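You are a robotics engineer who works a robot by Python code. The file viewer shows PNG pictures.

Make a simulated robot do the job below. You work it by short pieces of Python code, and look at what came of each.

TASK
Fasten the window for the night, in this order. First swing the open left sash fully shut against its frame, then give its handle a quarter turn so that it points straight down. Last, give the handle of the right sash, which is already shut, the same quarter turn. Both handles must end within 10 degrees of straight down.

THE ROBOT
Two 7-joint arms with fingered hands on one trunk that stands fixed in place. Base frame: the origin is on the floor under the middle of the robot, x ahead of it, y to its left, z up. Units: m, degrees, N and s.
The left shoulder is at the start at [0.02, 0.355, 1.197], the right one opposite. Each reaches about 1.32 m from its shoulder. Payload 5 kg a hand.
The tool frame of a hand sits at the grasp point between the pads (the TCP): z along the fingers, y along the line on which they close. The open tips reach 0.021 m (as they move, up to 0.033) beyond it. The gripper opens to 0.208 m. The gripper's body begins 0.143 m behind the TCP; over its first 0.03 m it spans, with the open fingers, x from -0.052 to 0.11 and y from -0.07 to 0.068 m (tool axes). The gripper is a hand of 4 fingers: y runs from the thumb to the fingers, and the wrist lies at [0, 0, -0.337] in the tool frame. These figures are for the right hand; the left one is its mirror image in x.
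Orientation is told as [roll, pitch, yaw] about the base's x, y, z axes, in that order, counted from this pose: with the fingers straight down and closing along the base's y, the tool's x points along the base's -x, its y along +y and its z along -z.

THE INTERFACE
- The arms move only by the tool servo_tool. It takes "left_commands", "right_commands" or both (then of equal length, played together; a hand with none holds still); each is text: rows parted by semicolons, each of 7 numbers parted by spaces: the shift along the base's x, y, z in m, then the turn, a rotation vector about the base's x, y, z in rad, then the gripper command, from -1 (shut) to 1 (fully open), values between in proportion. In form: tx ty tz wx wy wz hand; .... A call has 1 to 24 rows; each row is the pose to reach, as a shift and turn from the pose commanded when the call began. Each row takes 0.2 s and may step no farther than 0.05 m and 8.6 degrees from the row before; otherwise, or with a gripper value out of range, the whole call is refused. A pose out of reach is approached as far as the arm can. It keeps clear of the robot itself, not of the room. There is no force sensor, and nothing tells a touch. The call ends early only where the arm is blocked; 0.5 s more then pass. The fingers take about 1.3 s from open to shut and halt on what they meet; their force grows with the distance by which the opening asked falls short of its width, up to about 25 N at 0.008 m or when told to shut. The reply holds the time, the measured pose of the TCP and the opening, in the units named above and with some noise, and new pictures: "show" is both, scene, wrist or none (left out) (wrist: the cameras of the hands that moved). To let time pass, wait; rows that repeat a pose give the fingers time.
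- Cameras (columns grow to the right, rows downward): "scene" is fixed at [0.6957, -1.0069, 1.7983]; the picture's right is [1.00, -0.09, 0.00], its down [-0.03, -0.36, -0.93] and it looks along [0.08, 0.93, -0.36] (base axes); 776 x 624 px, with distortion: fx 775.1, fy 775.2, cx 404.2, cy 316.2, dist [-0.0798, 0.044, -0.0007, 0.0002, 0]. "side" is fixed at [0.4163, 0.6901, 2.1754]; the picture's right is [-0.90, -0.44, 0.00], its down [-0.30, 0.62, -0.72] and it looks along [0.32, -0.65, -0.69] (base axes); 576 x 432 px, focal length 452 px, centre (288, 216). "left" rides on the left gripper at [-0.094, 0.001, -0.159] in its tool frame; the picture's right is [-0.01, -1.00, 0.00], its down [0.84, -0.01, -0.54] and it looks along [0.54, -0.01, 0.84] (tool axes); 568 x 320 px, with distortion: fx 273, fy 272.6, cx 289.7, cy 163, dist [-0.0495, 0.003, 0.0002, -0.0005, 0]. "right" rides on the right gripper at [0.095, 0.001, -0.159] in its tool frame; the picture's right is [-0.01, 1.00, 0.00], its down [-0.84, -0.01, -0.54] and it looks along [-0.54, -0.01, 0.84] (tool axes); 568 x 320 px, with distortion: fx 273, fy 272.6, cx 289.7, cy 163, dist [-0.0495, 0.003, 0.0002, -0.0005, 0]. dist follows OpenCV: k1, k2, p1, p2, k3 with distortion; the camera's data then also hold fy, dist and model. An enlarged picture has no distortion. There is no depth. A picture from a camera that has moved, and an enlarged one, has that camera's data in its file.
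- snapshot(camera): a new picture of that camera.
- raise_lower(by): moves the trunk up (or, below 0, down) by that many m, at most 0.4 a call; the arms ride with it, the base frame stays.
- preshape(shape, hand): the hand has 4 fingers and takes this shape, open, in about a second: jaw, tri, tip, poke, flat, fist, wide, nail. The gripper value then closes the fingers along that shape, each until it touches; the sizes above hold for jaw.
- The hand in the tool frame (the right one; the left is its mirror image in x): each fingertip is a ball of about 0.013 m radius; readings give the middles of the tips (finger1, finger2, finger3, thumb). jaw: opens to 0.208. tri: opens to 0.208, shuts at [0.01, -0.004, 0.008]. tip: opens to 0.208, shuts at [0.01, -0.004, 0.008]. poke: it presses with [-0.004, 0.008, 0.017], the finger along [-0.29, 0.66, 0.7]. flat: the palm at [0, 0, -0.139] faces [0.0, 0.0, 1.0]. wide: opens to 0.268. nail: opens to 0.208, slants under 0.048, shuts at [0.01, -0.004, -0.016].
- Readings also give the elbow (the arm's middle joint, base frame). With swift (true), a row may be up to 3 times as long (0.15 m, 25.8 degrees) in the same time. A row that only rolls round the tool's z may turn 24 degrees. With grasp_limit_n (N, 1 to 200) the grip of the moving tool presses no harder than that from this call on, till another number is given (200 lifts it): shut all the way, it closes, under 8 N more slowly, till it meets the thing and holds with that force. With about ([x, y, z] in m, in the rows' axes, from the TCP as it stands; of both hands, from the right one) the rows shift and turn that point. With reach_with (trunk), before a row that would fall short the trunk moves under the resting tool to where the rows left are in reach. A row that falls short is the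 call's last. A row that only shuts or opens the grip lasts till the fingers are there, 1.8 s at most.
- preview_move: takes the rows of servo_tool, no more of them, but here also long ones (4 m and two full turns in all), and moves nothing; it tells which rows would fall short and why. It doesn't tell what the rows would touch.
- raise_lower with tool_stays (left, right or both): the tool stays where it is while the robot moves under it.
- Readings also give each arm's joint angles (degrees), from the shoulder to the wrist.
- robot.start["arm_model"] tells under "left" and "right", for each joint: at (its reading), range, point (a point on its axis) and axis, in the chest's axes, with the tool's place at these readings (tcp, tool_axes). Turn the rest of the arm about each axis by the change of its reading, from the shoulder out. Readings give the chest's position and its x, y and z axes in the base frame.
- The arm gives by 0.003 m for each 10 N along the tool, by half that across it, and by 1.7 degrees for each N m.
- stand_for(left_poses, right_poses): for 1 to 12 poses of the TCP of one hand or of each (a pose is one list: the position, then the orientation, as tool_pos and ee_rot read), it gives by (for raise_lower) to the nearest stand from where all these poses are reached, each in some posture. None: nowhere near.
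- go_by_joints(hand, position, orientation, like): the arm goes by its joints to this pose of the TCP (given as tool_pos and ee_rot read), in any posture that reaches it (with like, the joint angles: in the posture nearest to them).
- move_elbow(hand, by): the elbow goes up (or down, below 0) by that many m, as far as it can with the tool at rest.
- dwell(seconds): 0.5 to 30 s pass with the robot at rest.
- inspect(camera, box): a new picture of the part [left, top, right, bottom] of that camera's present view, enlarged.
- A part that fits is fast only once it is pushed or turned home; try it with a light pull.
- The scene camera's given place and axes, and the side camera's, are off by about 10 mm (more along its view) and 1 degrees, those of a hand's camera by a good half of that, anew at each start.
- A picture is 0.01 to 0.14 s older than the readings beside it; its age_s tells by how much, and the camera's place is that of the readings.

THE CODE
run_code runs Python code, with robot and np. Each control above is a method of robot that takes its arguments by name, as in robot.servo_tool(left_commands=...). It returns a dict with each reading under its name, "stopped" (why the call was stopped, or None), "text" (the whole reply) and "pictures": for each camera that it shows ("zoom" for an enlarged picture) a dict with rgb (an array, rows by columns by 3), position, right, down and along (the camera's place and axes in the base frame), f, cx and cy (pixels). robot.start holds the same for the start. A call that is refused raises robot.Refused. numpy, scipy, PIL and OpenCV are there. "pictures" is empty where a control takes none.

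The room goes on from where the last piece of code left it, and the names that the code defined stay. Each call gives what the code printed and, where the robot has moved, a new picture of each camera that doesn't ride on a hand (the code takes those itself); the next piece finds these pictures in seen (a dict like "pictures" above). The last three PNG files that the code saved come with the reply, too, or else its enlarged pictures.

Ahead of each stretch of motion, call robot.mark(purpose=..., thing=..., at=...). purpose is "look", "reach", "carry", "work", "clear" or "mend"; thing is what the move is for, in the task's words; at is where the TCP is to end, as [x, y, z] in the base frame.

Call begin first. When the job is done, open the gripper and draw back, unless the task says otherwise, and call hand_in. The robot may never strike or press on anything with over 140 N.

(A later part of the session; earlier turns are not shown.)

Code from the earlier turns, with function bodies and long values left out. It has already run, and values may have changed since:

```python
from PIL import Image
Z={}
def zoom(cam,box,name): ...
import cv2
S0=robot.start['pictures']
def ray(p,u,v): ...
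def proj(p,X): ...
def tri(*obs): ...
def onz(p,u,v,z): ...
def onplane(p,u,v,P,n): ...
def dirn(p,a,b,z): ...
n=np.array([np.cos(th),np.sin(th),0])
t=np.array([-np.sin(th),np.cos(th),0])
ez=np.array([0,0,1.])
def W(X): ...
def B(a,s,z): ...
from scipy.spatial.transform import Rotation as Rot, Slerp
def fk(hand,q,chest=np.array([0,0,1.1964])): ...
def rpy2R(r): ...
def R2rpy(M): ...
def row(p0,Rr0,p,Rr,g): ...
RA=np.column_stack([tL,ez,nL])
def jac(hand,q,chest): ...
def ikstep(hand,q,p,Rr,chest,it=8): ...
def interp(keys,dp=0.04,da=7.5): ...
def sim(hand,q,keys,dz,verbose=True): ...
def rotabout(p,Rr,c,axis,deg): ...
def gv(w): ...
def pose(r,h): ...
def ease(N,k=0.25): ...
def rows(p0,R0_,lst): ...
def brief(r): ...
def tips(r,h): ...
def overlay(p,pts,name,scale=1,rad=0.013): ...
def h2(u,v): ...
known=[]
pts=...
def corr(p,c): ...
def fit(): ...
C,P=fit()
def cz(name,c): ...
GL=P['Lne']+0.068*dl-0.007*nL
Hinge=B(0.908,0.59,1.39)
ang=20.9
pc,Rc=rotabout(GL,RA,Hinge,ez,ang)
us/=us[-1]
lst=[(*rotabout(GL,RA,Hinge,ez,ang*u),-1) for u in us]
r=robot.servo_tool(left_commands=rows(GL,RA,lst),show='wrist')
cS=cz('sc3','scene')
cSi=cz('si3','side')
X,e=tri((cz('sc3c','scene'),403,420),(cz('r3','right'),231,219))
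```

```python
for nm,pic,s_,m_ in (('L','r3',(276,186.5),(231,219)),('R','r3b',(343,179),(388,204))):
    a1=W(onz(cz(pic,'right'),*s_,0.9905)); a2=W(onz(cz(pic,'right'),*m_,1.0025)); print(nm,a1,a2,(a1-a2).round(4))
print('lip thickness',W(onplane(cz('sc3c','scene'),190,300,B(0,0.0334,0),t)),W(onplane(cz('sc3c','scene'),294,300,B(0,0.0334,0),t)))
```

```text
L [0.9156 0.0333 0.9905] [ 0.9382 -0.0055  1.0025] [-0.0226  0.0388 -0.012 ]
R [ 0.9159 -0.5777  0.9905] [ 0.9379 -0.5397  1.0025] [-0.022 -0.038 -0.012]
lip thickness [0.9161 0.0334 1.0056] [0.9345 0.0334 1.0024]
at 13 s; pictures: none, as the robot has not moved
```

```python
nw=np.array([np.cos(np.radians(12.5)),np.sin(np.radians(12.5)),0])
print(W(rotabout(P['Lne'],RA,Hinge,ez,ang)[0]))
axL=B(0.87,0.067,1.3885)
turn=91
lst=[]
for u in ease(15):
    p_,R_=rotabout(pc,Rc,axL,nw,-turn*u); lst.append((p_-0.0015*u*nw,R_,-1))
pt,Rt=lst[-1][:2]
cmd=rows(pc,Rc,lst)
pv=robot.preview_move(left_commands=cmd); print(pv['text'])
if 'fall short' not in pv['text']:
    robot.mark(purpose='work',thing='handle of the left sash',at=[float(x) for x in pt.round(3)])
    r=robot.servo_tool(left_commands=cmd,show='wrist'); brief(r); print(r['left_fingertips'],'aim',W(pt),R2rpy(Rt))
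    print('rot err',np.degrees(Rot.from_matrix(pose(r,'left')[1]@Rt.T).as_rotvec()))
    r4=r; Image.fromarray(r['pictures']['left']['rgb']).resize((1136,640),Image.LANCZOS).save('left4.png')
    zoom('scene',[370,210,510,350],'sc4'); zoom('side',[165,265,265,375],'si4')
```

```text
[0.8754 0.0657 1.3886]
every row is in reach
left fingertips at the last pose, as now bent (base frame): [[0.835, 0.27, 1.349], [0.837, 0.27, 1.291], [0.845, 0.234, 1.292], [0.844, 0.236, 1.351]]
stopped None t 16.7
left [0.8254, 0.2584, 1.3243] [0.8616 0.0751 1.3243] [102.0, -88.6, -88.1] w 0.014 q [113.3, 37.0, -83.4, 118.0, -155.9, 97.8, -10.3] elbow [0.4188, 0.6349, 1.2331]
right [0.4461, -0.1279, 1.4072] [ 0.4082 -0.2207  1.4072] [-0.1, -0.1, 7.5] w 0.208 q [156.4, 18.4, -103.1, 73.3, -31.1, 115.3, 143.9] elbow [0.2348, -0.4787, 1.513]
chest [0.0017, 0.0007, 1.0662]
[[-0.0292, 0.0174, 0.0073], [0.0295, 0.0298, 0.01], [0.0291, -0.0051, 0.0033], [-0.0271, -0.0177, 0.0081]] aim [0.8689 0.066  1.3218] [-116.56243311  -88.88197736  129.06679657]
rot err [2.25913157 0.74450445 1.40395106]
sc4 (628, 776, 3) {'position': array([ 0.6957, -1.0069,  1.7983]), 'right': array([ 0.9964, -0.0854,  0.    ]), 'down': array([-0.0308, -0.359 , -0.9328]), 'along': array([ 0.0796,  0.9294, -0.3603]), 'f': 3472.0, 'cx': 227.1, 'cy': 476.9, 'age_s': 0.083}
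si4 (432, 576, 3) {'position': array([0.4163, 0.6901, 2.1754]), 'right': array([-0.8983, -0.4393,  0.    ]), 'down': array([-0.3047,  0.6231, -0.7204]), 'along': array([ 0.3165, -0.6472, -0.6936]), 'f': 1774.2, 'cx': 574.7, 'cy': -192.4, 'age_s': 0.051}
at 17 s; pictures: scene, side, left4.png, sc4.png, si4.png
```

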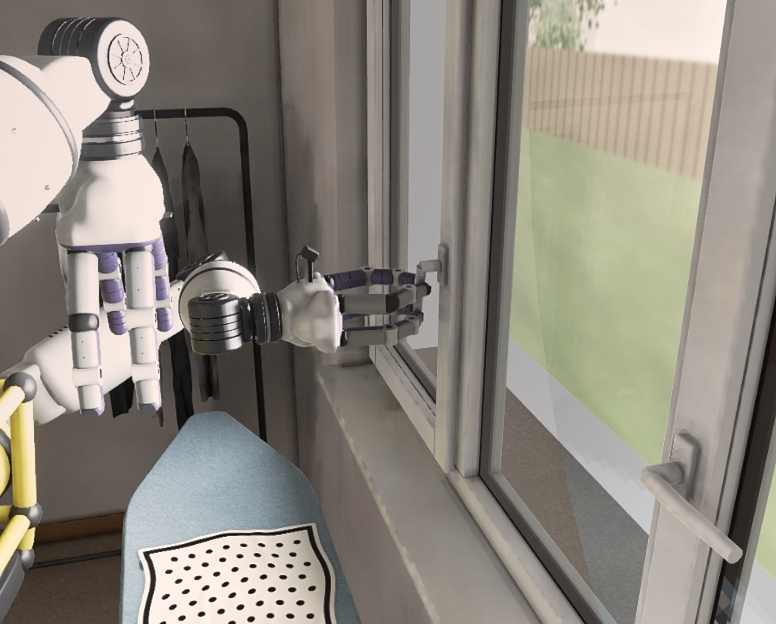

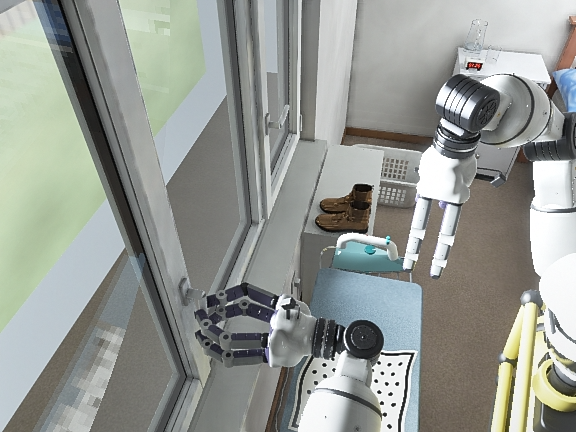

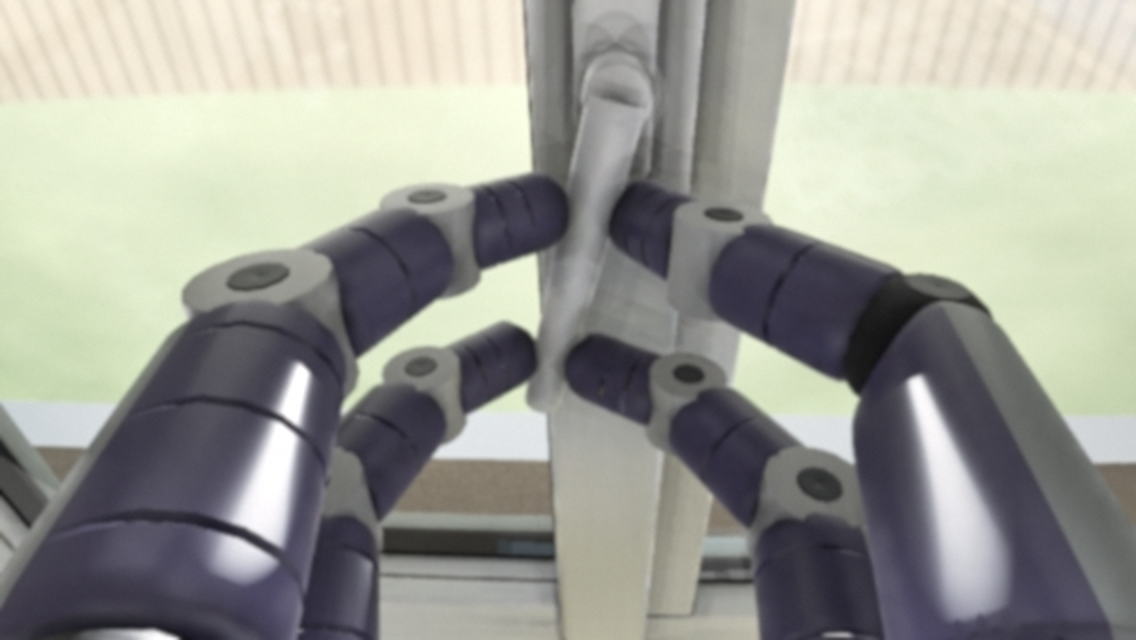

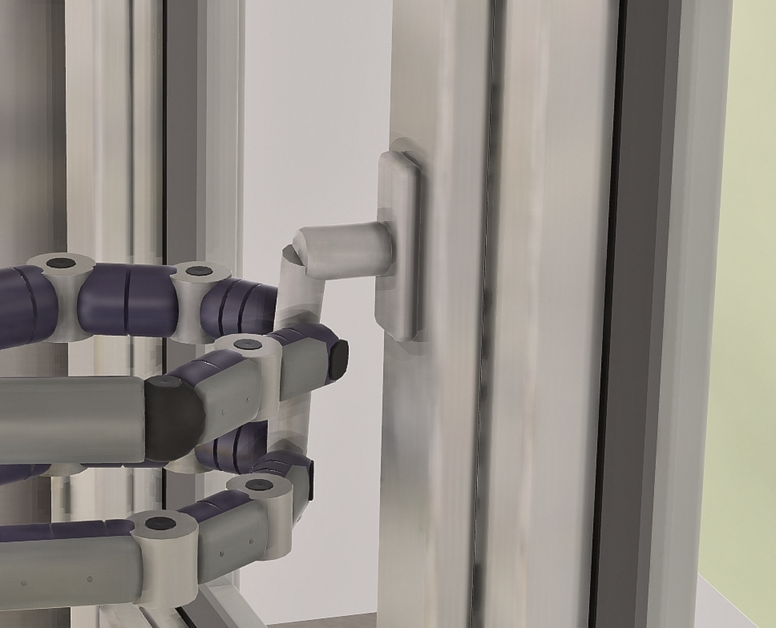

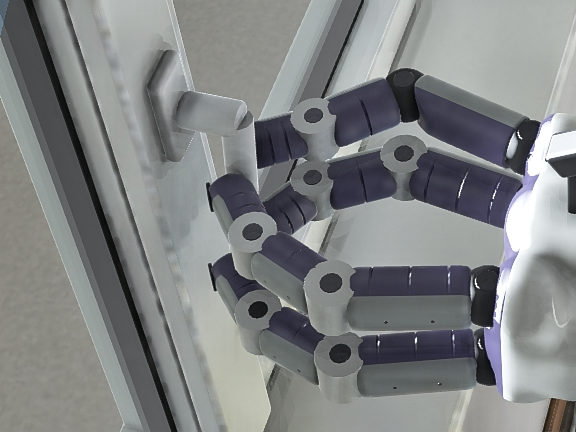

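```python
zoom('scene',[435,440,490,495],'sc4c')
def shift(a,b,box):
    x0,y0,x1,y1=box
    A=cv2.cvtColor(a['rgb'],cv2.COLOR_RGB2GRAY).astype(np.float32);Bb=cv2.cvtColor(b['rgb'],cv2.COLOR_RGB2GRAY).astype(np.float32)
    m=cv2.matchTemplate(Bb[y0-30:y1+30,x0-30:x1+30],A[y0:y1,x0:x1],cv2.TM_CCOEFF_NORMED); _,v,_,l=cv2.minMaxLoc(m); return l[0]-30,l[1]-30,round(v,3)
print('sash shift px (0.16 mm each)',shift(Z['sc3c'],Z['sc4c'],(40,120,260,370)),'frame',shift(Z['sc3c'],Z['sc4c'],(400,300,650,480)))
zoom('left',[220,0,380,230],'l4')
pl=corr(r4['pictures']['left'],C['left'])
A_=onplane(pl,*h2(617,92),B(0.868,0,0),n); B_=onplane(pl,*h2(545,405),B(0.872,0,0),n); print(W(A_),W(B_),np.degrees(np.arctan2((B_-A_)@t,-(B_-A_)[2])))
Image.fromarray(np.hstack([Z['sc3c']['rgb'],Z['sc4c']['rgb']])).save('cmp.png')
a=S0['side']['rgb'][250:320,140:210]; Image.fromarray(a).resize((700,700),Image.BICUBIC).save('keep.png')
```

```text
sc4c (628, 776, 3) {'position': array([ 0.6957, -1.0069,  1.7983]), 'right': array([ 0.9964, -0.0854,  0.    ]), 'down': array([-0.0308, -0.359 , -0.9328]), 'along': array([ 0.0796,  0.9294, -0.3603]), 'f': 8760.5, 'cx': -274.2, 'cy': -1403.0, 'age_s': 0.083}
sash shift px (0.16 mm each) (0, 0, 0.991) frame (0, 0, 1.0)
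l4 (319, 568, 3) {'position': array([0.6716, 0.2184, 1.4171]), 'right': array([ 0.2386, -0.9711, -0.0093]), 'down': array([-0.5208, -0.1199, -0.8452]), 'along': array([ 0.8196,  0.2065, -0.5344]), 'f': 370.8, 'cx': 269.3, 'cy': 227.1, 'age_s': 0.046}
[0.868  0.0661 1.3879] [0.872  0.092  1.2694] 12.34775863205457
at 17 s; pictures: l4.png, cmp.png, keep.png
```

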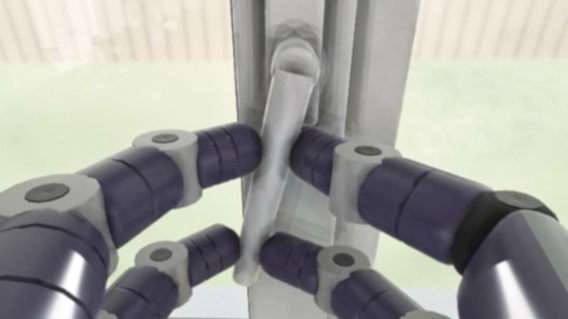

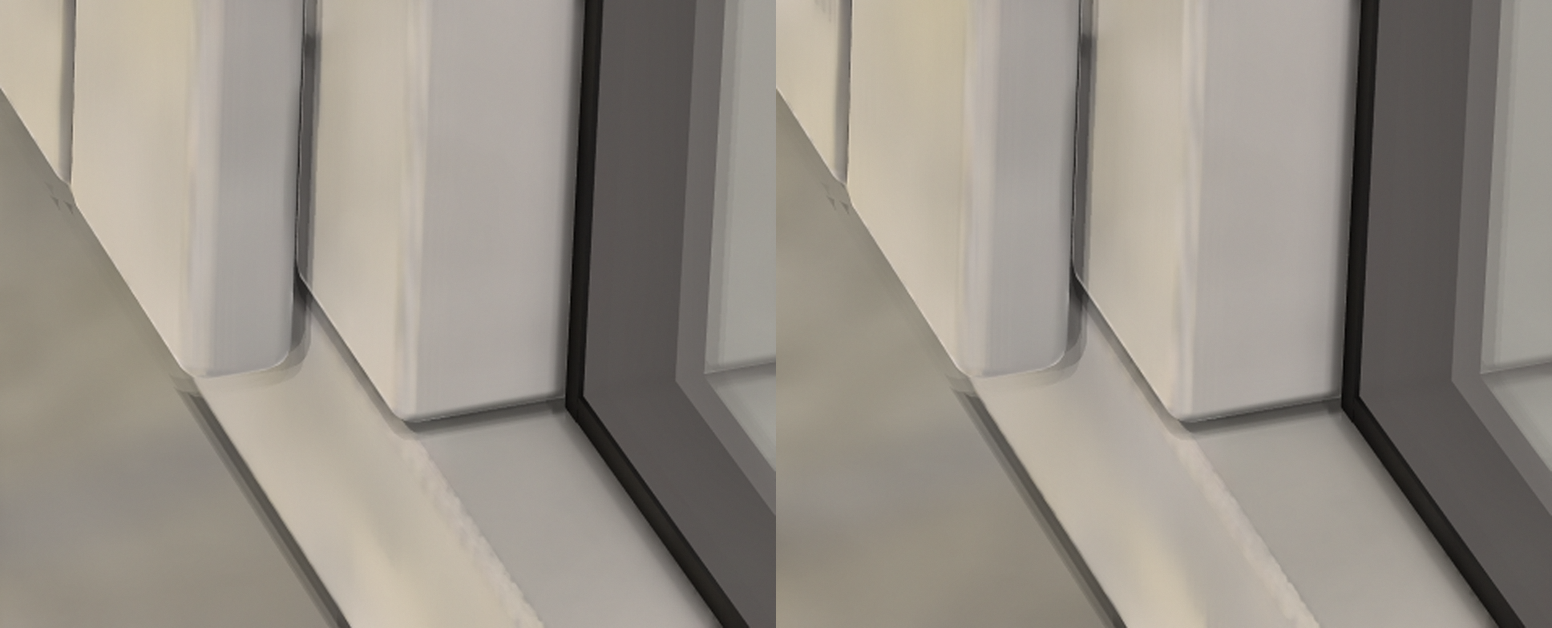

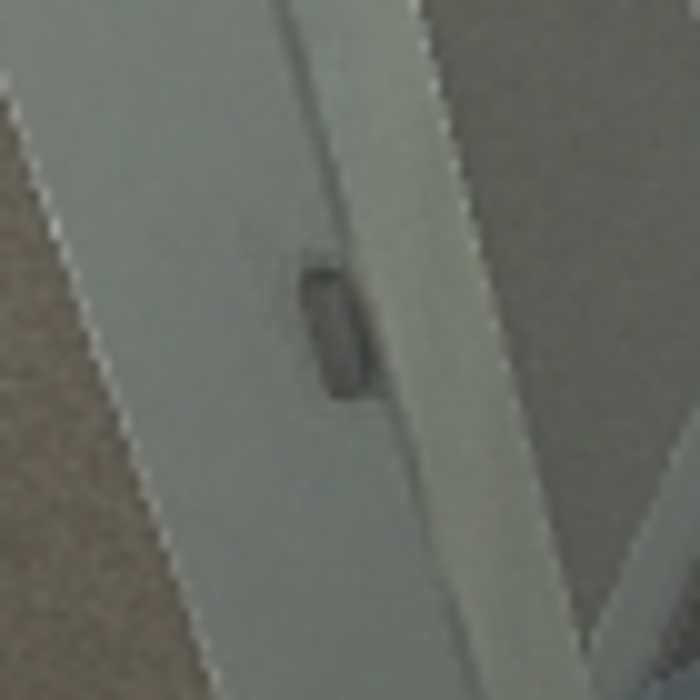

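```python
def lever_angle(r,h,uv1,uv2):
    pl=corr(r['pictures'][h],C[h])
    A_=onplane(pl,*h2(*uv1),B(0.868,0,0),n); B_=onplane(pl,*h2(*uv2),B(0.872,0,0),n); print(W(A_),W(B_),'deg from down (+ = towards left)',np.degrees(np.arctan2((B_-A_)@t,-(B_-A_)[2])).round(1))
def tipangle(r,h):
    T=tips(r,h); a=(T[0]+T[3])/2; b=(T[1]+T[2])/2
    m=b if abs(b[2]-1.3885)>abs(a[2]-1.3885) else a
    print('pairs',W(a),W(b))
tipangle(r4,'left')
lst=[(*rotabout(pt,Rt,axL,nw,-d),-1) for d in (2.5,5,7)]
pt2,Rt2=lst[-1][:2]
robot.mark(purpose='work',thing='handle of the left sash',at=[float(x) for x in pt2.round(3)])
r=robot.servo_tool(left_commands=rows(pt,Rt,lst),show='wrist'); brief(r); print(r['left_fingertips'],'aim',W(pt2))
print('rot err',np.degrees(Rot.from_matrix(pose(r,'left')[1]@Rt2.T).as_rotvec())); tipangle(r,'left')
r5=r; Image.fromarray(r['pictures']['left']['rgb']).resize((1136,640),Image.LANCZOS).save('left5.png')
```

```text
pairs [0.8692 0.0745 1.3525] [0.8681 0.0883 1.2953]
stopped None t 17.6
left [0.8273, 0.251, 1.3224] [0.8619 0.0675 1.3224] [-92.4, -84.6, 106.4] w 0.014 q [114.6, 36.2, -85.5, 117.6, -155.2, 97.7, -2.0] elbow [0.4189, 0.6237, 1.2462]
right [0.4462, -0.1282, 1.4071] [ 0.4083 -0.221   1.4071] [-0.1, -0.1, 7.5] w 0.208 q [156.3, 18.6, -103.1, 73.7, -31.2, 115.0, 144.0] elbow [0.2367, -0.4807, 1.5147]
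chest [0.0011, 0.0014, 1.069]
[[-0.0292, 0.0174, 0.0073], [0.0295, 0.0298, 0.01], [0.0291, -0.0051, 0.0033], [-0.0271, -0.0177, 0.0081]] aim [0.8689 0.0579 1.3225]
rot err [2.47335677 0.86093716 1.4571885 ]
pairs [0.8694 0.0702 1.3505] [0.8684 0.0772 1.2921]
at 18 s; pictures: scene, side, left5.png
```

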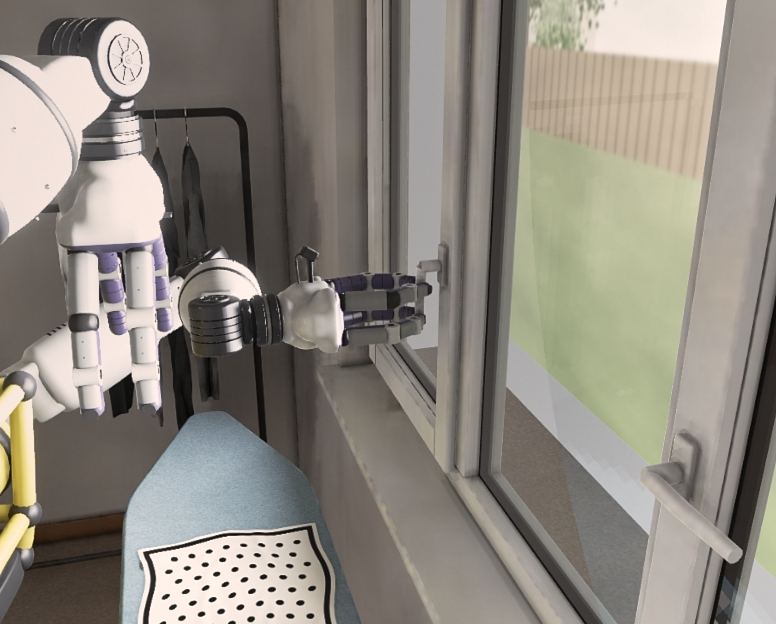

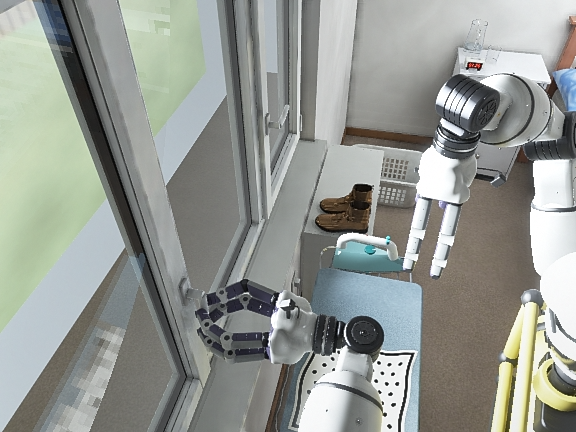

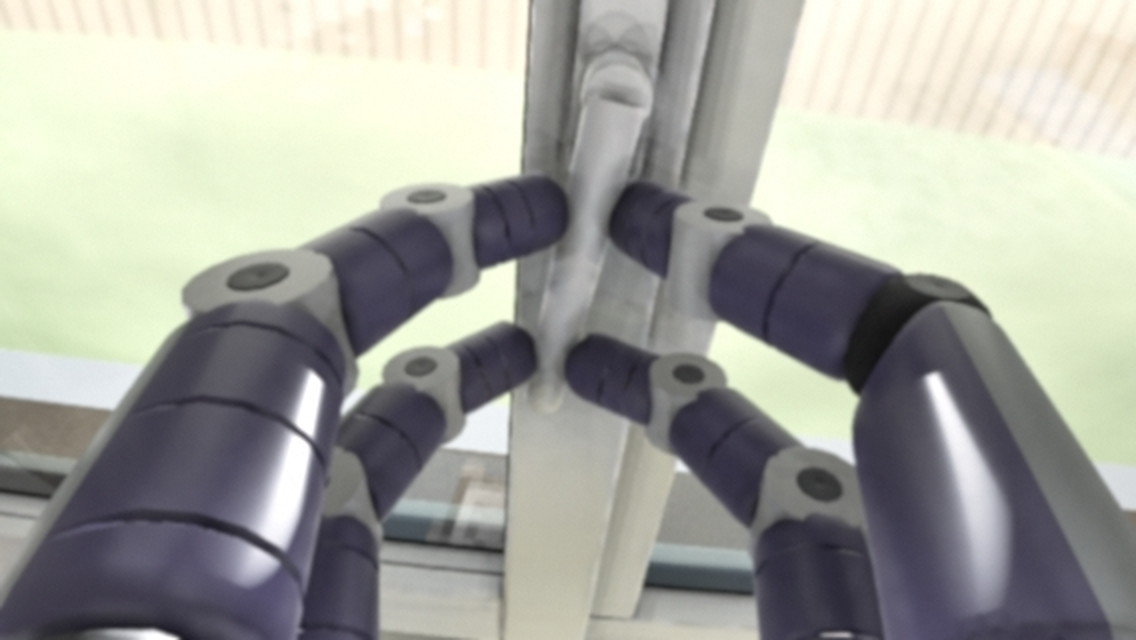

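```python
lever_angle(r5,'left',(617,92),(545,405))
lst=[(*rotabout(pt2,Rt2,axL,nw,-d),-1) for d in (3,5.3)]
pt3,Rt3=lst[-1][:2]
robot.mark(purpose='work',thing='handle of the left sash',at=[float(x) for x in pt3.round(3)])
r=robot.servo_tool(left_commands=rows(pt2,Rt2,lst),show='wrist'); brief(r); print(r['left_fingertips'],'aim',W(pt3))
print('rot err',np.degrees(Rot.from_matrix(pose(r,'left')[1]@Rt3.T).as_rotvec())); tipangle(r,'left')
r6=r; Image.fromarray(r['pictures']['left']['rgb']).resize((1136,640),Image.LANCZOS).save('left6.png')
lever_angle(r6,'left',(617,92),(545,405))
```

```text
[0.868  0.066  1.3878] [0.872 0.078 1.267] deg from down (+ = towards left) 5.7
stopped None t 18.4
left [0.8275, 0.2447, 1.3239] [0.8607 0.0613 1.3239] [-89.7, -79.5, 103.8] w 0.014 q [115.5, 35.3, -86.0, 116.8, -154.4, 97.9, 3.7] elbow [0.4204, 0.6195, 1.2511]
right [0.4461, -0.1278, 1.4073] [ 0.4083 -0.2206  1.4073] [-0.1, -0.1, 7.5] w 0.208 q [156.4, 18.4, -103.0, 73.2, -31.1, 115.3, 143.9] elbow [0.2352, -0.4817, 1.5124]
chest [0.0027, 0.0006, 1.0665]
[[-0.0292, 0.0174, 0.0073], [0.0295, 0.0298, 0.01], [0.0291, -0.0051, 0.0033], [-0.0271, -0.0177, 0.0081]] aim [0.8689 0.0518 1.3236]
rot err [2.59996015 1.17344871 1.49019939]
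pairs [0.8683 0.0665 1.3516] [0.8672 0.0683 1.2928]
[0.868  0.066  1.3886] [0.872  0.0667 1.2674] deg from down (+ = towards left) 0.4
at 18 s; pictures: scene, side, left6.png
```

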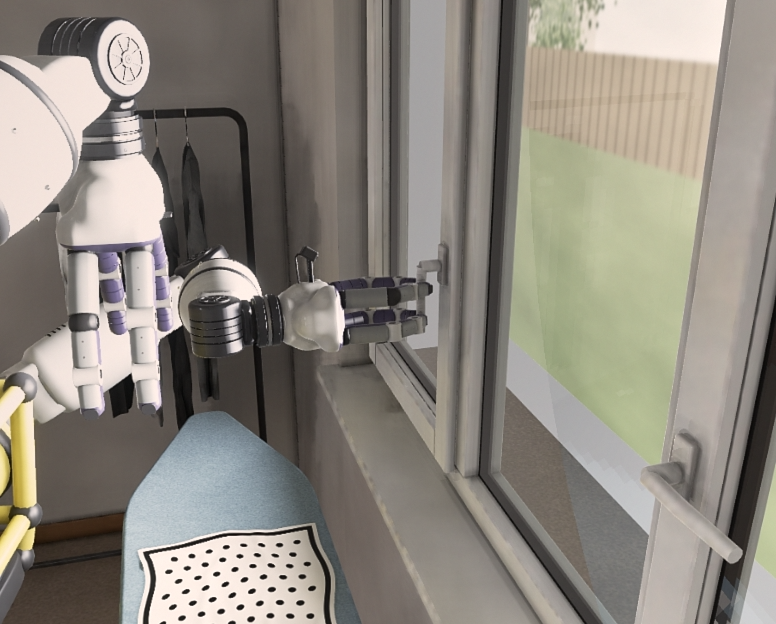

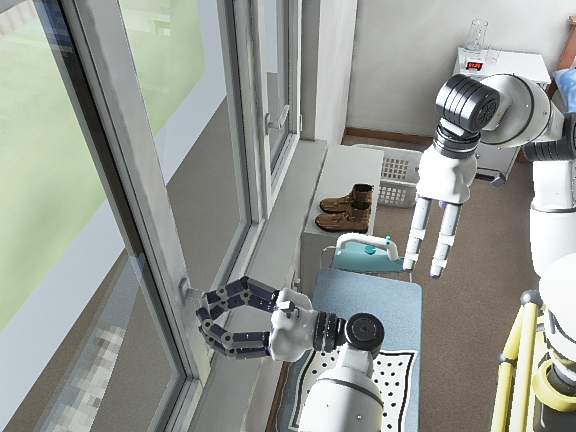

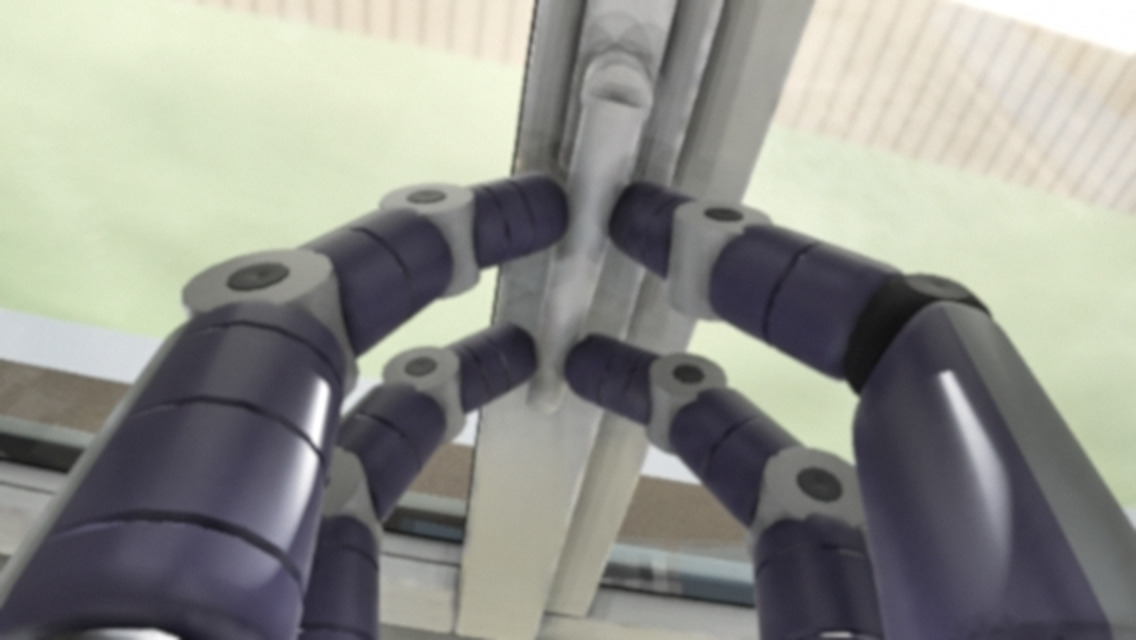

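```python
tw=np.cross(ez,nw)
RRB=np.column_stack([-tw,-ez,nw])
dr=P['Rtip']-P['Rne']; dr[2]=0; dr/=np.linalg.norm(dr)
GR=P['Rne']+0.073*dr-0.007*nw; GR[2]=1.3886
preR=GR-0.075*nw
N=22
# left: ease off and open, then straight back
Ll=[]
for d,b,w in ((3,0.002,0.04),(7,0.005,0.07),(11,0.008,0.095),(13,0.014,0.11)):
    p_,R_=rotabout(pt3,Rt3,axL,nw,d); Ll.append((p_-b*nw,R_,gv(w)))
pb,Rb=Ll[-1][:2]
for u in ease(8): Ll.append((pb-0.125*u*nw,Rb,gv(0.11+0.098*u)))
while len(Ll)<N: Ll.append(Ll[-1])
Ll=[(a,b,min(1,g)) for a,b,g in Ll]
p0,Ra=np.array([0.4473,-0.129,1.4065]),rpy2R([0,0,7.5])
rv=Rot.from_matrix(RRB@Ra.T).as_rotvec()
Lr=[]
for u in ease(N):
    d=preR-p0; dn=(d@nw)*nw
    Lr.append((p0+dn*u+(d-dn)*(1-(1-u)**1.35),Rot.from_rotvec(rv*(1-(1-u)**1.1)).as_matrix()@Ra,1+(gv(0.075)-1)*min(1,u*1.5)) if u<1 else (preR,RRB,gv(0.075)))
Lr[-1]=(preR,RRB,gv(0.075))
cl,cr=rows(pt3,Rt3,Ll),rows(p0,Ra,Lr)
pv=robot.preview_move(left_commands=cl,right_commands=cr); print(pv['text'])
axR=P['Rne'].copy()
pv2=robot.preview_move(right_commands=rows(p0,Ra,[Lr[5],Lr[10],Lr[15],Lr[-1],(GR,RRB,0)]+[(*rotabout(GR,RRB,axR,nw,d),0) for d in (30,60,90,105)])); print(pv2['text'])
if 'fall short' not in pv['text']+pv2['text']:
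    robot.mark(purpose='reach',thing='handle of the right sash',at=[float(x) for x in preR.round(3)])
    r=robot.servo_tool(left_commands=cl,right_commands=cr,show='wrist'); brief(r); r7=r
    Image.fromarray(r['pictures']['left']['rgb']).resize((1136,640),Image.LANCZOS).save('left7.png')
    overlay(corr(r['pictures']['right'],C['right']),tips(r,'right')+[P['Rne'],P['Rtip']],'right7',2)
```

```text
every row is in reach
left fingertips at the last pose, as now bent (base frame): [[0.701, 0.24, 1.349], [0.7, 0.253, 1.291], [0.701, 0.217, 1.292], [0.709, 0.206, 1.348]]
right fingertips at the last pose, as now bent (base frame): [[0.936, -0.521, 1.272], [0.923, -0.464, 1.272], [0.923, -0.464, 1.504], [0.935, -0.52, 1.505]]
every row is in reach
right fingertips at the last pose, as now bent (base frame): [[0.957, -0.269, 1.32], [0.96, -0.283, 1.377], [1.009, -0.502, 1.317], [1.005, -0.489, 1.261]]
stopped None t 23.3
left [0.6981, 0.2216, 1.32] [0.7294 0.0665 1.32  ] [-133.2, -89.6, 145.6] w 0.2077 q [135.8, 34.8, -99.3, 131.2, -138.9, 102.1, 10.2] elbow [0.3388, 0.6145, 1.3749]
right [0.9213, -0.4942, 1.3869] [ 0.7937 -0.6805  1.3869] [-90.0, 0.2, 102.6] w 0.0749 q [136.5, 64.2, -111.3, 100.2, -123.7, 28.3, 52.8] elbow [0.2088, -0.7993, 1.2414]
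chest [0.003, -0.0013, 1.0671]
right7 0 742.6 225.1 40.2
right7 1 720.9 369.2 34.0
right7 2 460.1 370.6 33.9
right7 3 439.2 230.4 39.7
right7 4 584.0 359.0 24.4
right7 5 583.3 120.7 30.9
at 23 s; pictures: scene, side, left7.png, right7.png
```

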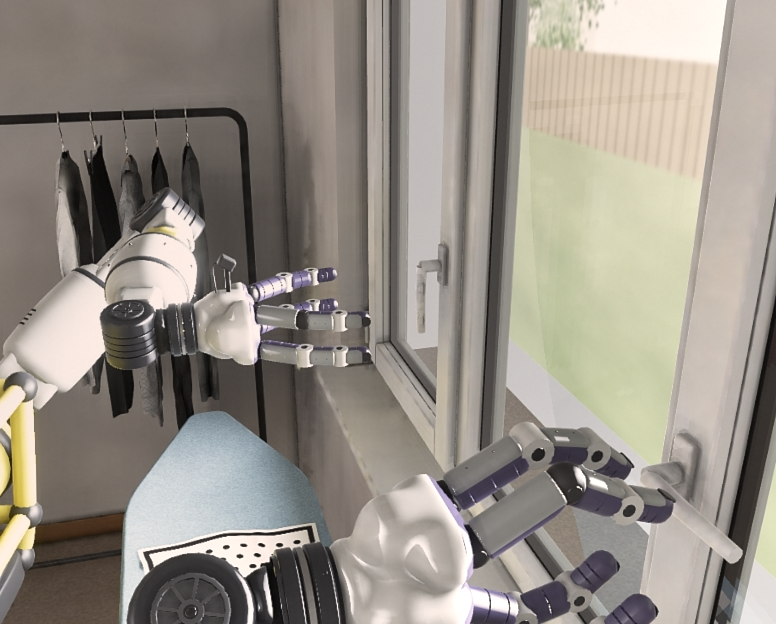

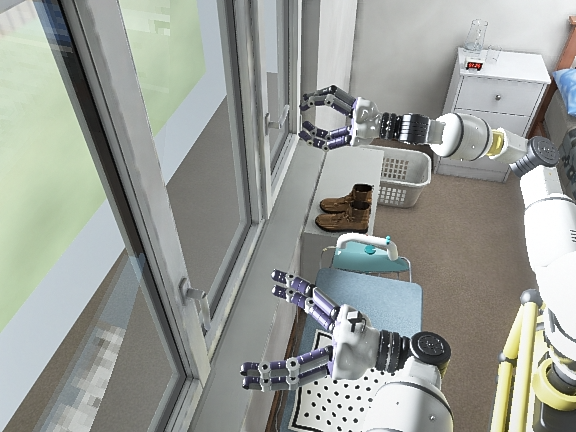

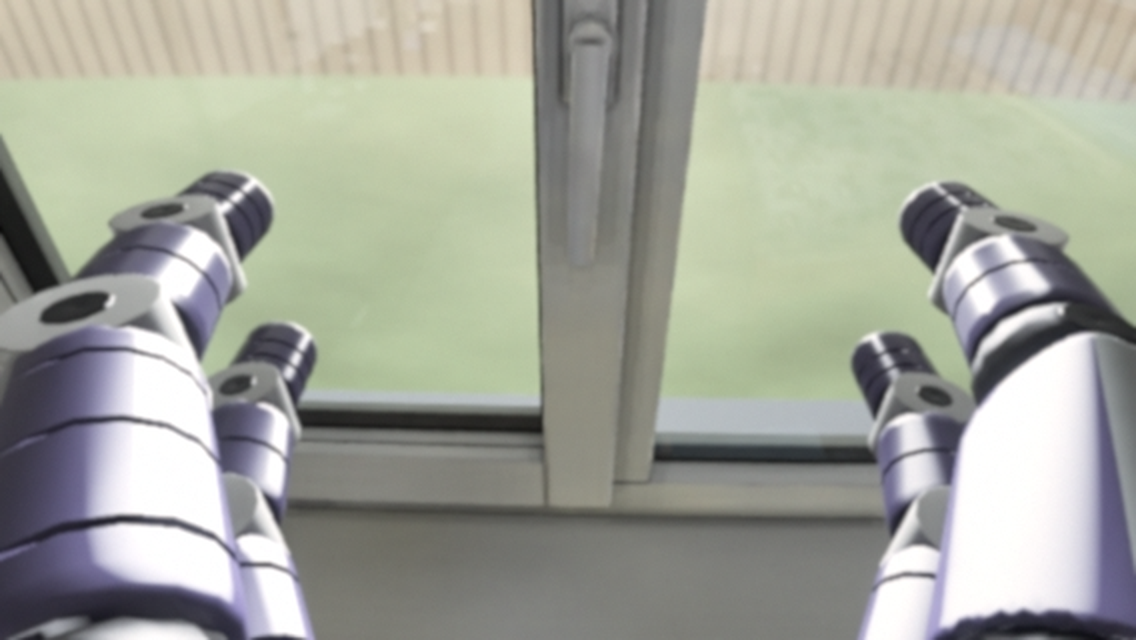

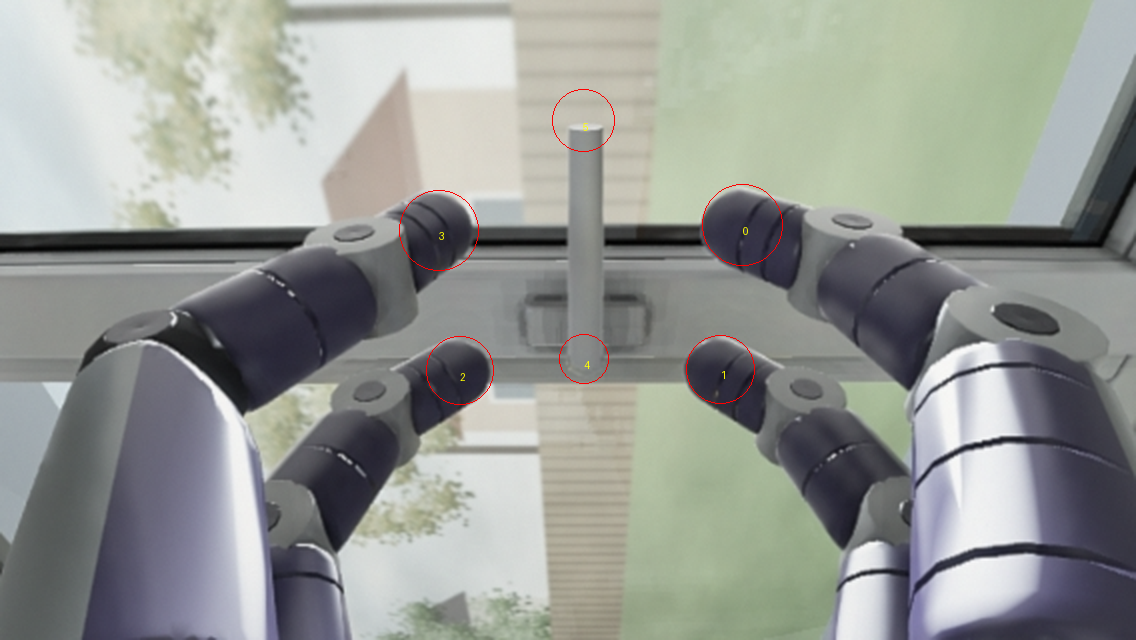

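```python
T7=tips(r7,'right')
a=robot.inspect(camera='scene',box=[570,430,770,624])['pictures']['zoom']; Z['sc7']=a; overlay(corr(a,C['scene']),T7,'sc7')
a=robot.inspect(camera='side',box=[255,85,345,160])['pictures']['zoom']; Z['si7']=a; overlay(corr(a,C['side']),T7,'si7',2)
a=robot.inspect(camera='right',box=[190,50,400,210])['pictures']['zoom']; Z['r7']=a; overlay(corr(a,C['right']),T7+[P['Rnb']],'r7',2)
```

```text
sc7 0 277.2 576.3 50.1
sc7 1 159.8 431.9 46.3
sc7 2 200.3 125.5 48.9
sc7 3 327.1 250.7 53.1
si7 0 664.8 462.9 44.2
si7 1 621.1 574.4 45.4
si7 2 627.7 264.2 47.6
si7 3 669.8 161.1 46.3
r7 0 867.7 251.5 78.8
r7 1 824.1 536.3 66.7
r7 2 311.0 539.0 66.4
r7 3 269.4 262.4 77.8
r7 4 559.0 442.2 43.4
at 23 s; pictures: sc7.png, si7.png, r7.png
```

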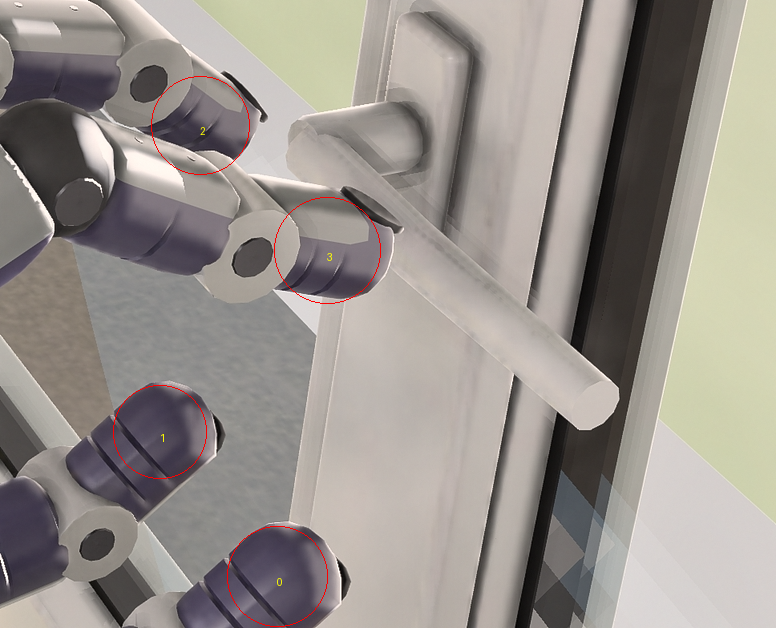

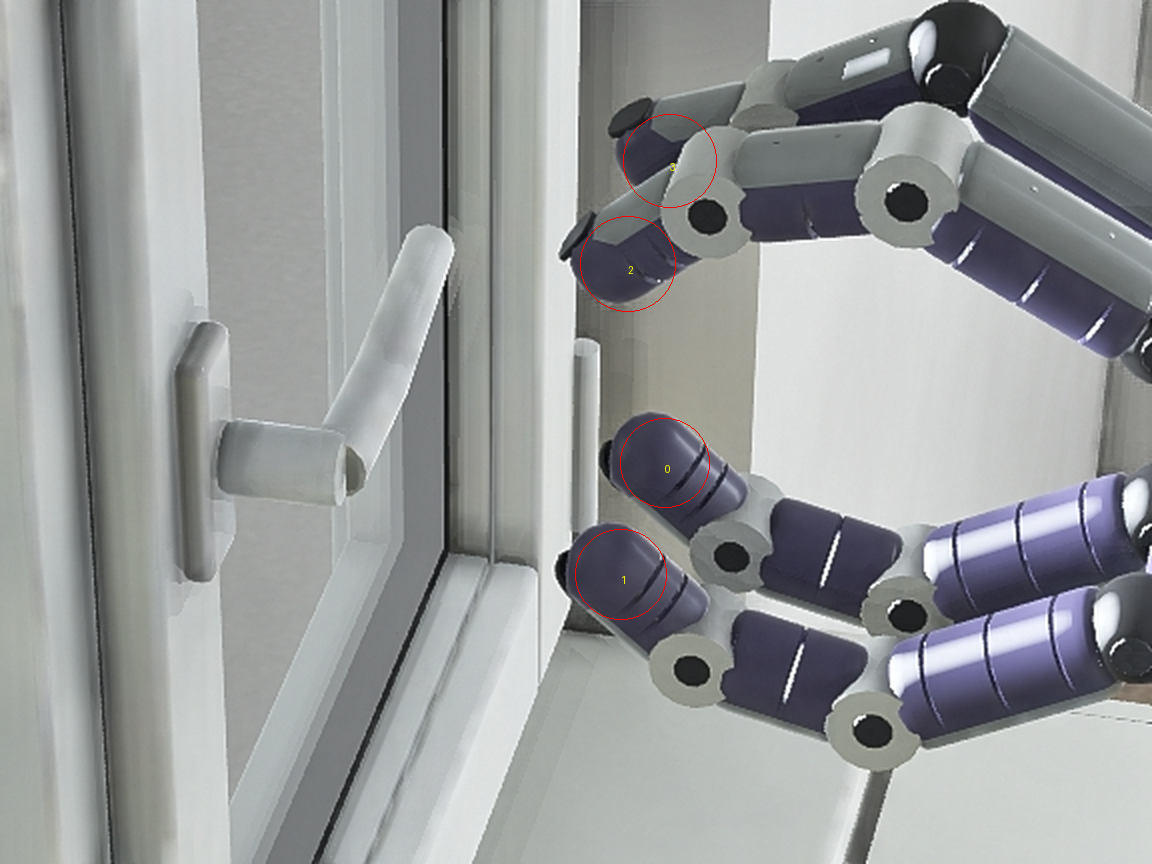

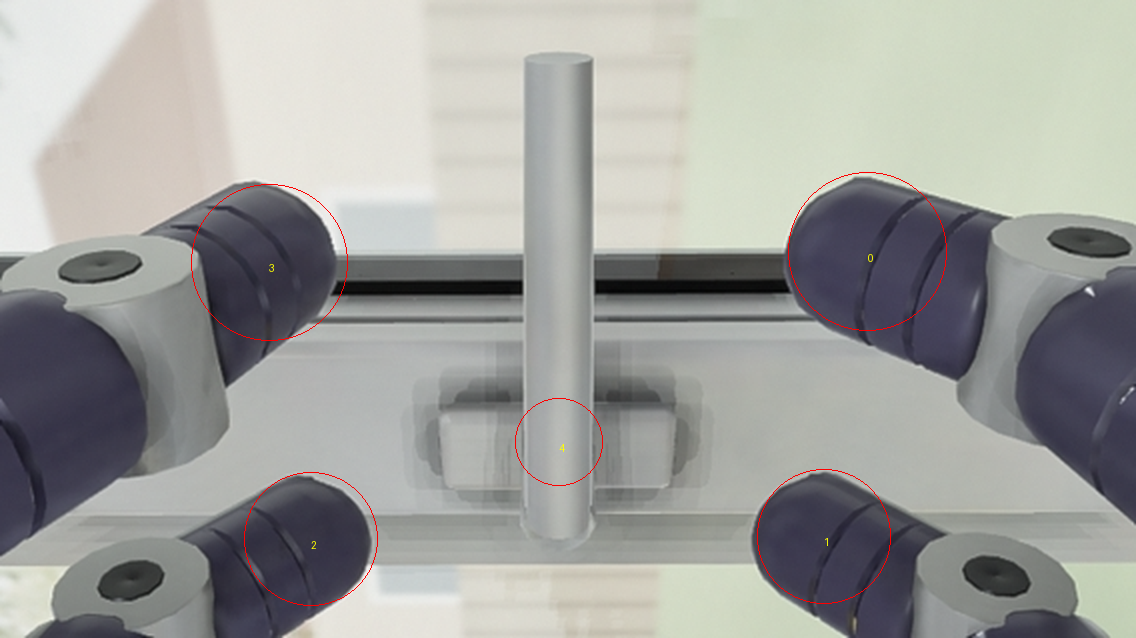

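```python
for X,uv in zip(T7,[(290,572),(168,428),(210,118),(340,246)]): known.append(('scene',Z['sc7'],uv,X,3))
for X,uv in zip(T7,[(656,457),(612,568),(618,258),(661,153)]): known.append(('side',Z['si7'],h2(*uv),X,2))
for X,uv in zip(T7,[(862,253),(819,539),(305,541),(259,260)]): known.append(('right',Z['r7'],h2(*uv),X,2.5))
pts['Rtip'].append(('right',Z['r7'],h2(559,59))); pts['Rnb'].append(('right',Z['r7'],h2(557,446)))
Pold=P
C,P=fit()
dr=P['Rtip']-P['Rne']; dr[2]=0; dr/=np.linalg.norm(dr)
GR=P['Rne']+0.072*dr-0.007*nw; GR[2]=(P['Rtip'][2]+P['Rnb'][2]+P['Rne'][2])/3
print(GR,W(GR))
```

```text
cost 19.650747737869832 145
scene [0.0003 0.0101 0.014 ] [-0.04  0.19 -0.57]
side [-0.0031 -0.0024  0.0015] [-0.07  0.16  0.22]
left [-0.0028  0.0024  0.0028] [-0.05 -0.14  0.05]
right [-0.0013 -0.0028 -0.0016] [ 0.18 -0.2  -0.28]
Ltip [0.6715 0.3772 1.3887] [0.7368 0.2242 1.3887]
Lne [0.6501 0.2574 1.3882] [0.6902 0.1118 1.3882]
Lnb [0.6831 0.2552 1.3877] [0.722  0.1026 1.3877]
Rtip [ 1.0082 -0.5222  1.3871] [ 0.8725 -0.7266  1.3871]
Rnb [ 1.0128 -0.3999  1.387 ] [ 0.9033 -0.6081  1.387 ]
Rne [ 0.978  -0.4057  1.3882] [ 0.868  -0.6062  1.3882]
mfr [0.9151 0.1929 1.0047] [ 0.9352 -0.0081  1.0047]
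mfl [0.9084 0.2468 0.9953] [0.9402 0.046  0.9953]
glass [0.9443 0.1986 1.0031] [ 0.9649 -0.0088  1.0031]
sashc [0.6934 0.2183 0.9924] [0.7241 0.0643 0.9924]
[ 0.98920202 -0.47691235  1.38746878] [ 0.8637 -0.6782  1.3875]
at 23 s; pictures: none, as the robot has not moved
```

```python
GR=GR-0.0005*nw
robot.mark(purpose='reach',thing='handle of the right sash',at=[float(x) for x in GR.round(3)])
p0=np.array(r7['right_tool_pos'])*0.5+preR*0.5
d=GR-p0; dn=(d@nw)*nw; dlat=d-dn
lst=[(p0+dn*u+dlat*min(1,u*1.7),RRB,gv(0.075-0.03*u)) for u in ease(6)]
lst.append((GR,RRB,-1))
r=robot.servo_tool(right_commands=rows(p0,RRB,lst),show='wrist'); brief(r); print(r['right_fingertips'])
r8=r; Image.fromarray(r['pictures']['right']['rgb']).resize((1136,640),Image.LANCZOS).save('right8.png')
zoom('side',[255,85,345,160],'si8');
```

```text
stopped None t 26.5
left [0.6981, 0.2218, 1.3202] [0.7294 0.0667 1.3202] [-132.7, -89.5, 145.1] w 0.2077 q [135.9, 34.8, -99.2, 131.1, -138.8, 102.1, 10.1] elbow [0.3393, 0.614, 1.3733]
right [0.991, -0.4775, 1.3898] [ 0.8653 -0.6792  1.3898] [-90.1, 0.1, 102.6] w 0.0119 q [132.3, 57.1, -110.8, 90.8, -123.7, 24.4, 53.1] elbow [0.2602, -0.7658, 1.2573]
chest [0.0033, -0.0006, 1.0673]
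[[0.0287, 0.0201, 0.0078], [-0.0287, 0.0199, 0.0076], [-0.029, -0.0154, 0.0082], [0.0291, -0.0155, 0.0078]]
si8 (432, 576, 3) {'position': array([0.4163, 0.6901, 2.1754]), 'right': array([-0.8983, -0.4393,  0.    ]), 'down': array([-0.3047,  0.6231, -0.7204]), 'along': array([ 0.3165, -0.6472, -0.6936]), 'f': 2602.2, 'cx': 218.9, 'cy': 754.6, 'age_s': 0.099}
at 26 s; pictures: scene, side, right8.png, si8.png
```

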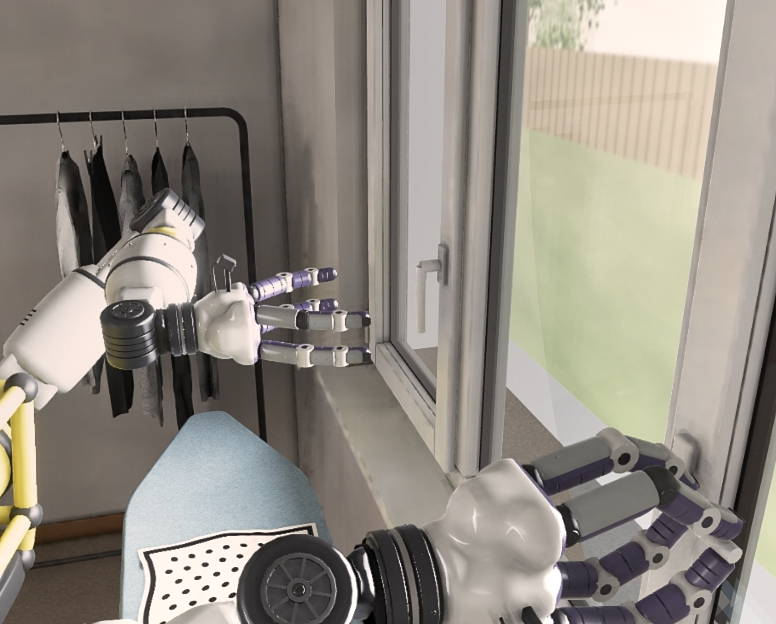

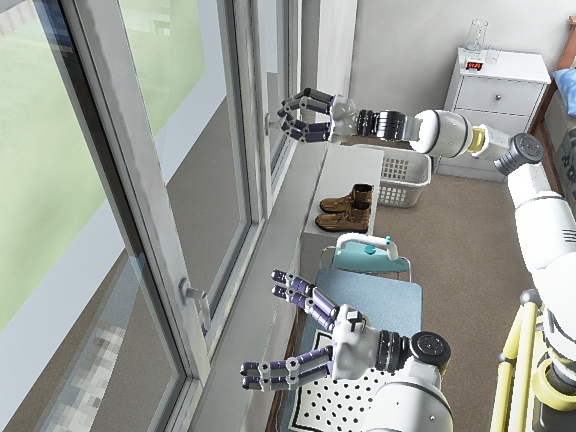

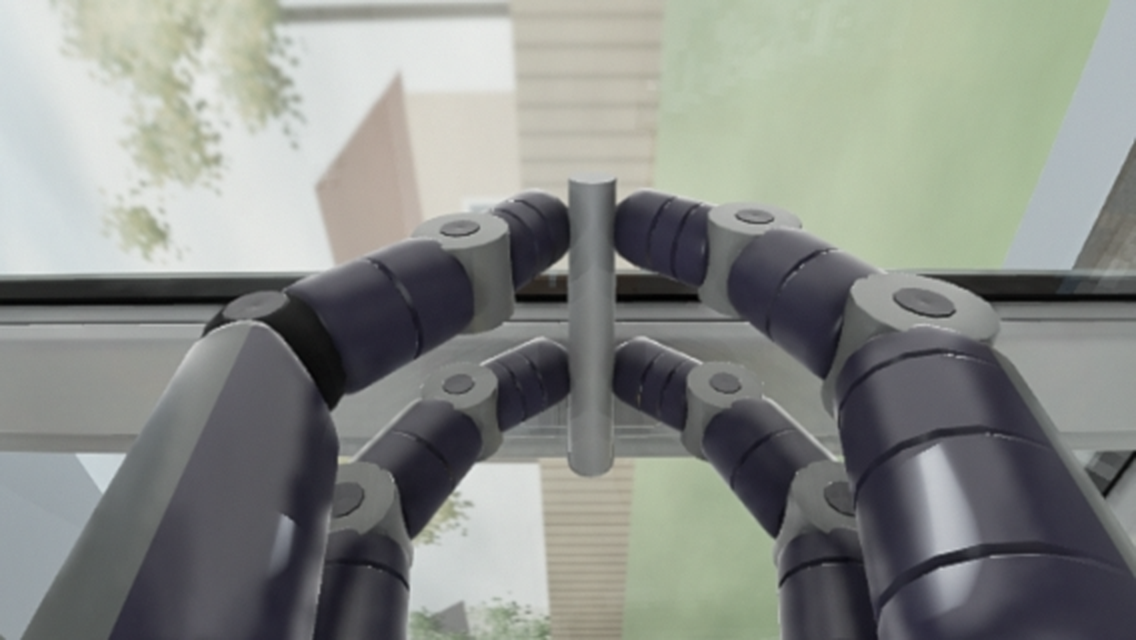

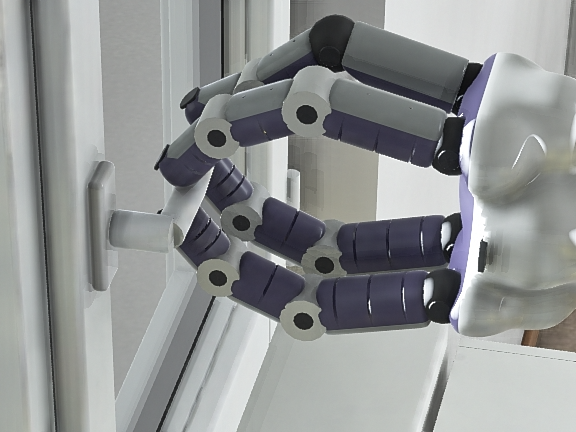

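```python
pg=np.array(r8['right_tool_pos']); axR=B(0.87,-0.607,1.3875)
lst=[]
for u in ease(16):
    p_,R_=rotabout(pg,RRB,axR,nw,100*u); lst.append((p_+0.003*min(1,u*5)*nw,R_,-1))
pr1,Rr1=lst[-1][:2]
cmd=rows(pg,RRB,lst)
pv=robot.preview_move(right_commands=cmd); print(pv['text'])
if 'fall short' not in pv['text']:
    robot.mark(purpose='work',thing='handle of the right sash',at=[float(x) for x in pr1.round(3)])
    r=robot.servo_tool(right_commands=cmd,show='wrist'); brief(r); print(r['right_fingertips'],'aim',W(pr1))
    print('rot err',np.degrees(Rot.from_matrix(pose(r,'right')[1]@Rr1.T).as_rotvec())); tipangle(r,'right')
    r9=r; Image.fromarray(r['pictures']['right']['rgb']).resize((1136,640),Image.LANCZOS).save('right9.png')
```

```text
every row is in reach
right fingertips at the last pose, as now bent (base frame): [[0.977, -0.37, 1.289], [0.979, -0.38, 1.346], [0.987, -0.414, 1.34], [0.985, -0.405, 1.283]]
stopped stopped in row 12 (right hand): the arm was blocked; the commanded pose is now the measured one t 30.3
left [0.6959, 0.222, 1.3197] [0.7273 0.0674 1.3197] [-137.7, -89.3, 150.4] w 0.2077 q [135.9, 35.0, -99.2, 131.1, -138.9, 102.0, 10.0] elbow [0.3382, 0.6156, 1.372]
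right [0.9762, -0.4619, 1.3607] [ 0.8542 -0.6607  1.3607] [-96.4, -53.1, 105.3] w 0.0149 q [113.2, 60.3, -88.3, 98.2, -142.0, 33.4, 113.5] elbow [0.289, -0.7764, 1.1749]
chest [0.0035, 0.0, 1.0665]
[[0.0282, -0.0088, -0.0048], [-0.0289, 0.0339, 0.0107], [-0.028, -0.0047, 0.0044], [0.026, -0.0418, 0.0148]] aim [ 0.8682 -0.5967  1.316 ]
rot err [-45.09391845 -12.73619435  -3.75945574]
pairs [ 0.8583 -0.6974  1.3545] [ 0.8619 -0.6323  1.3752]
at 30 s; pictures: scene, side, right9.png
```

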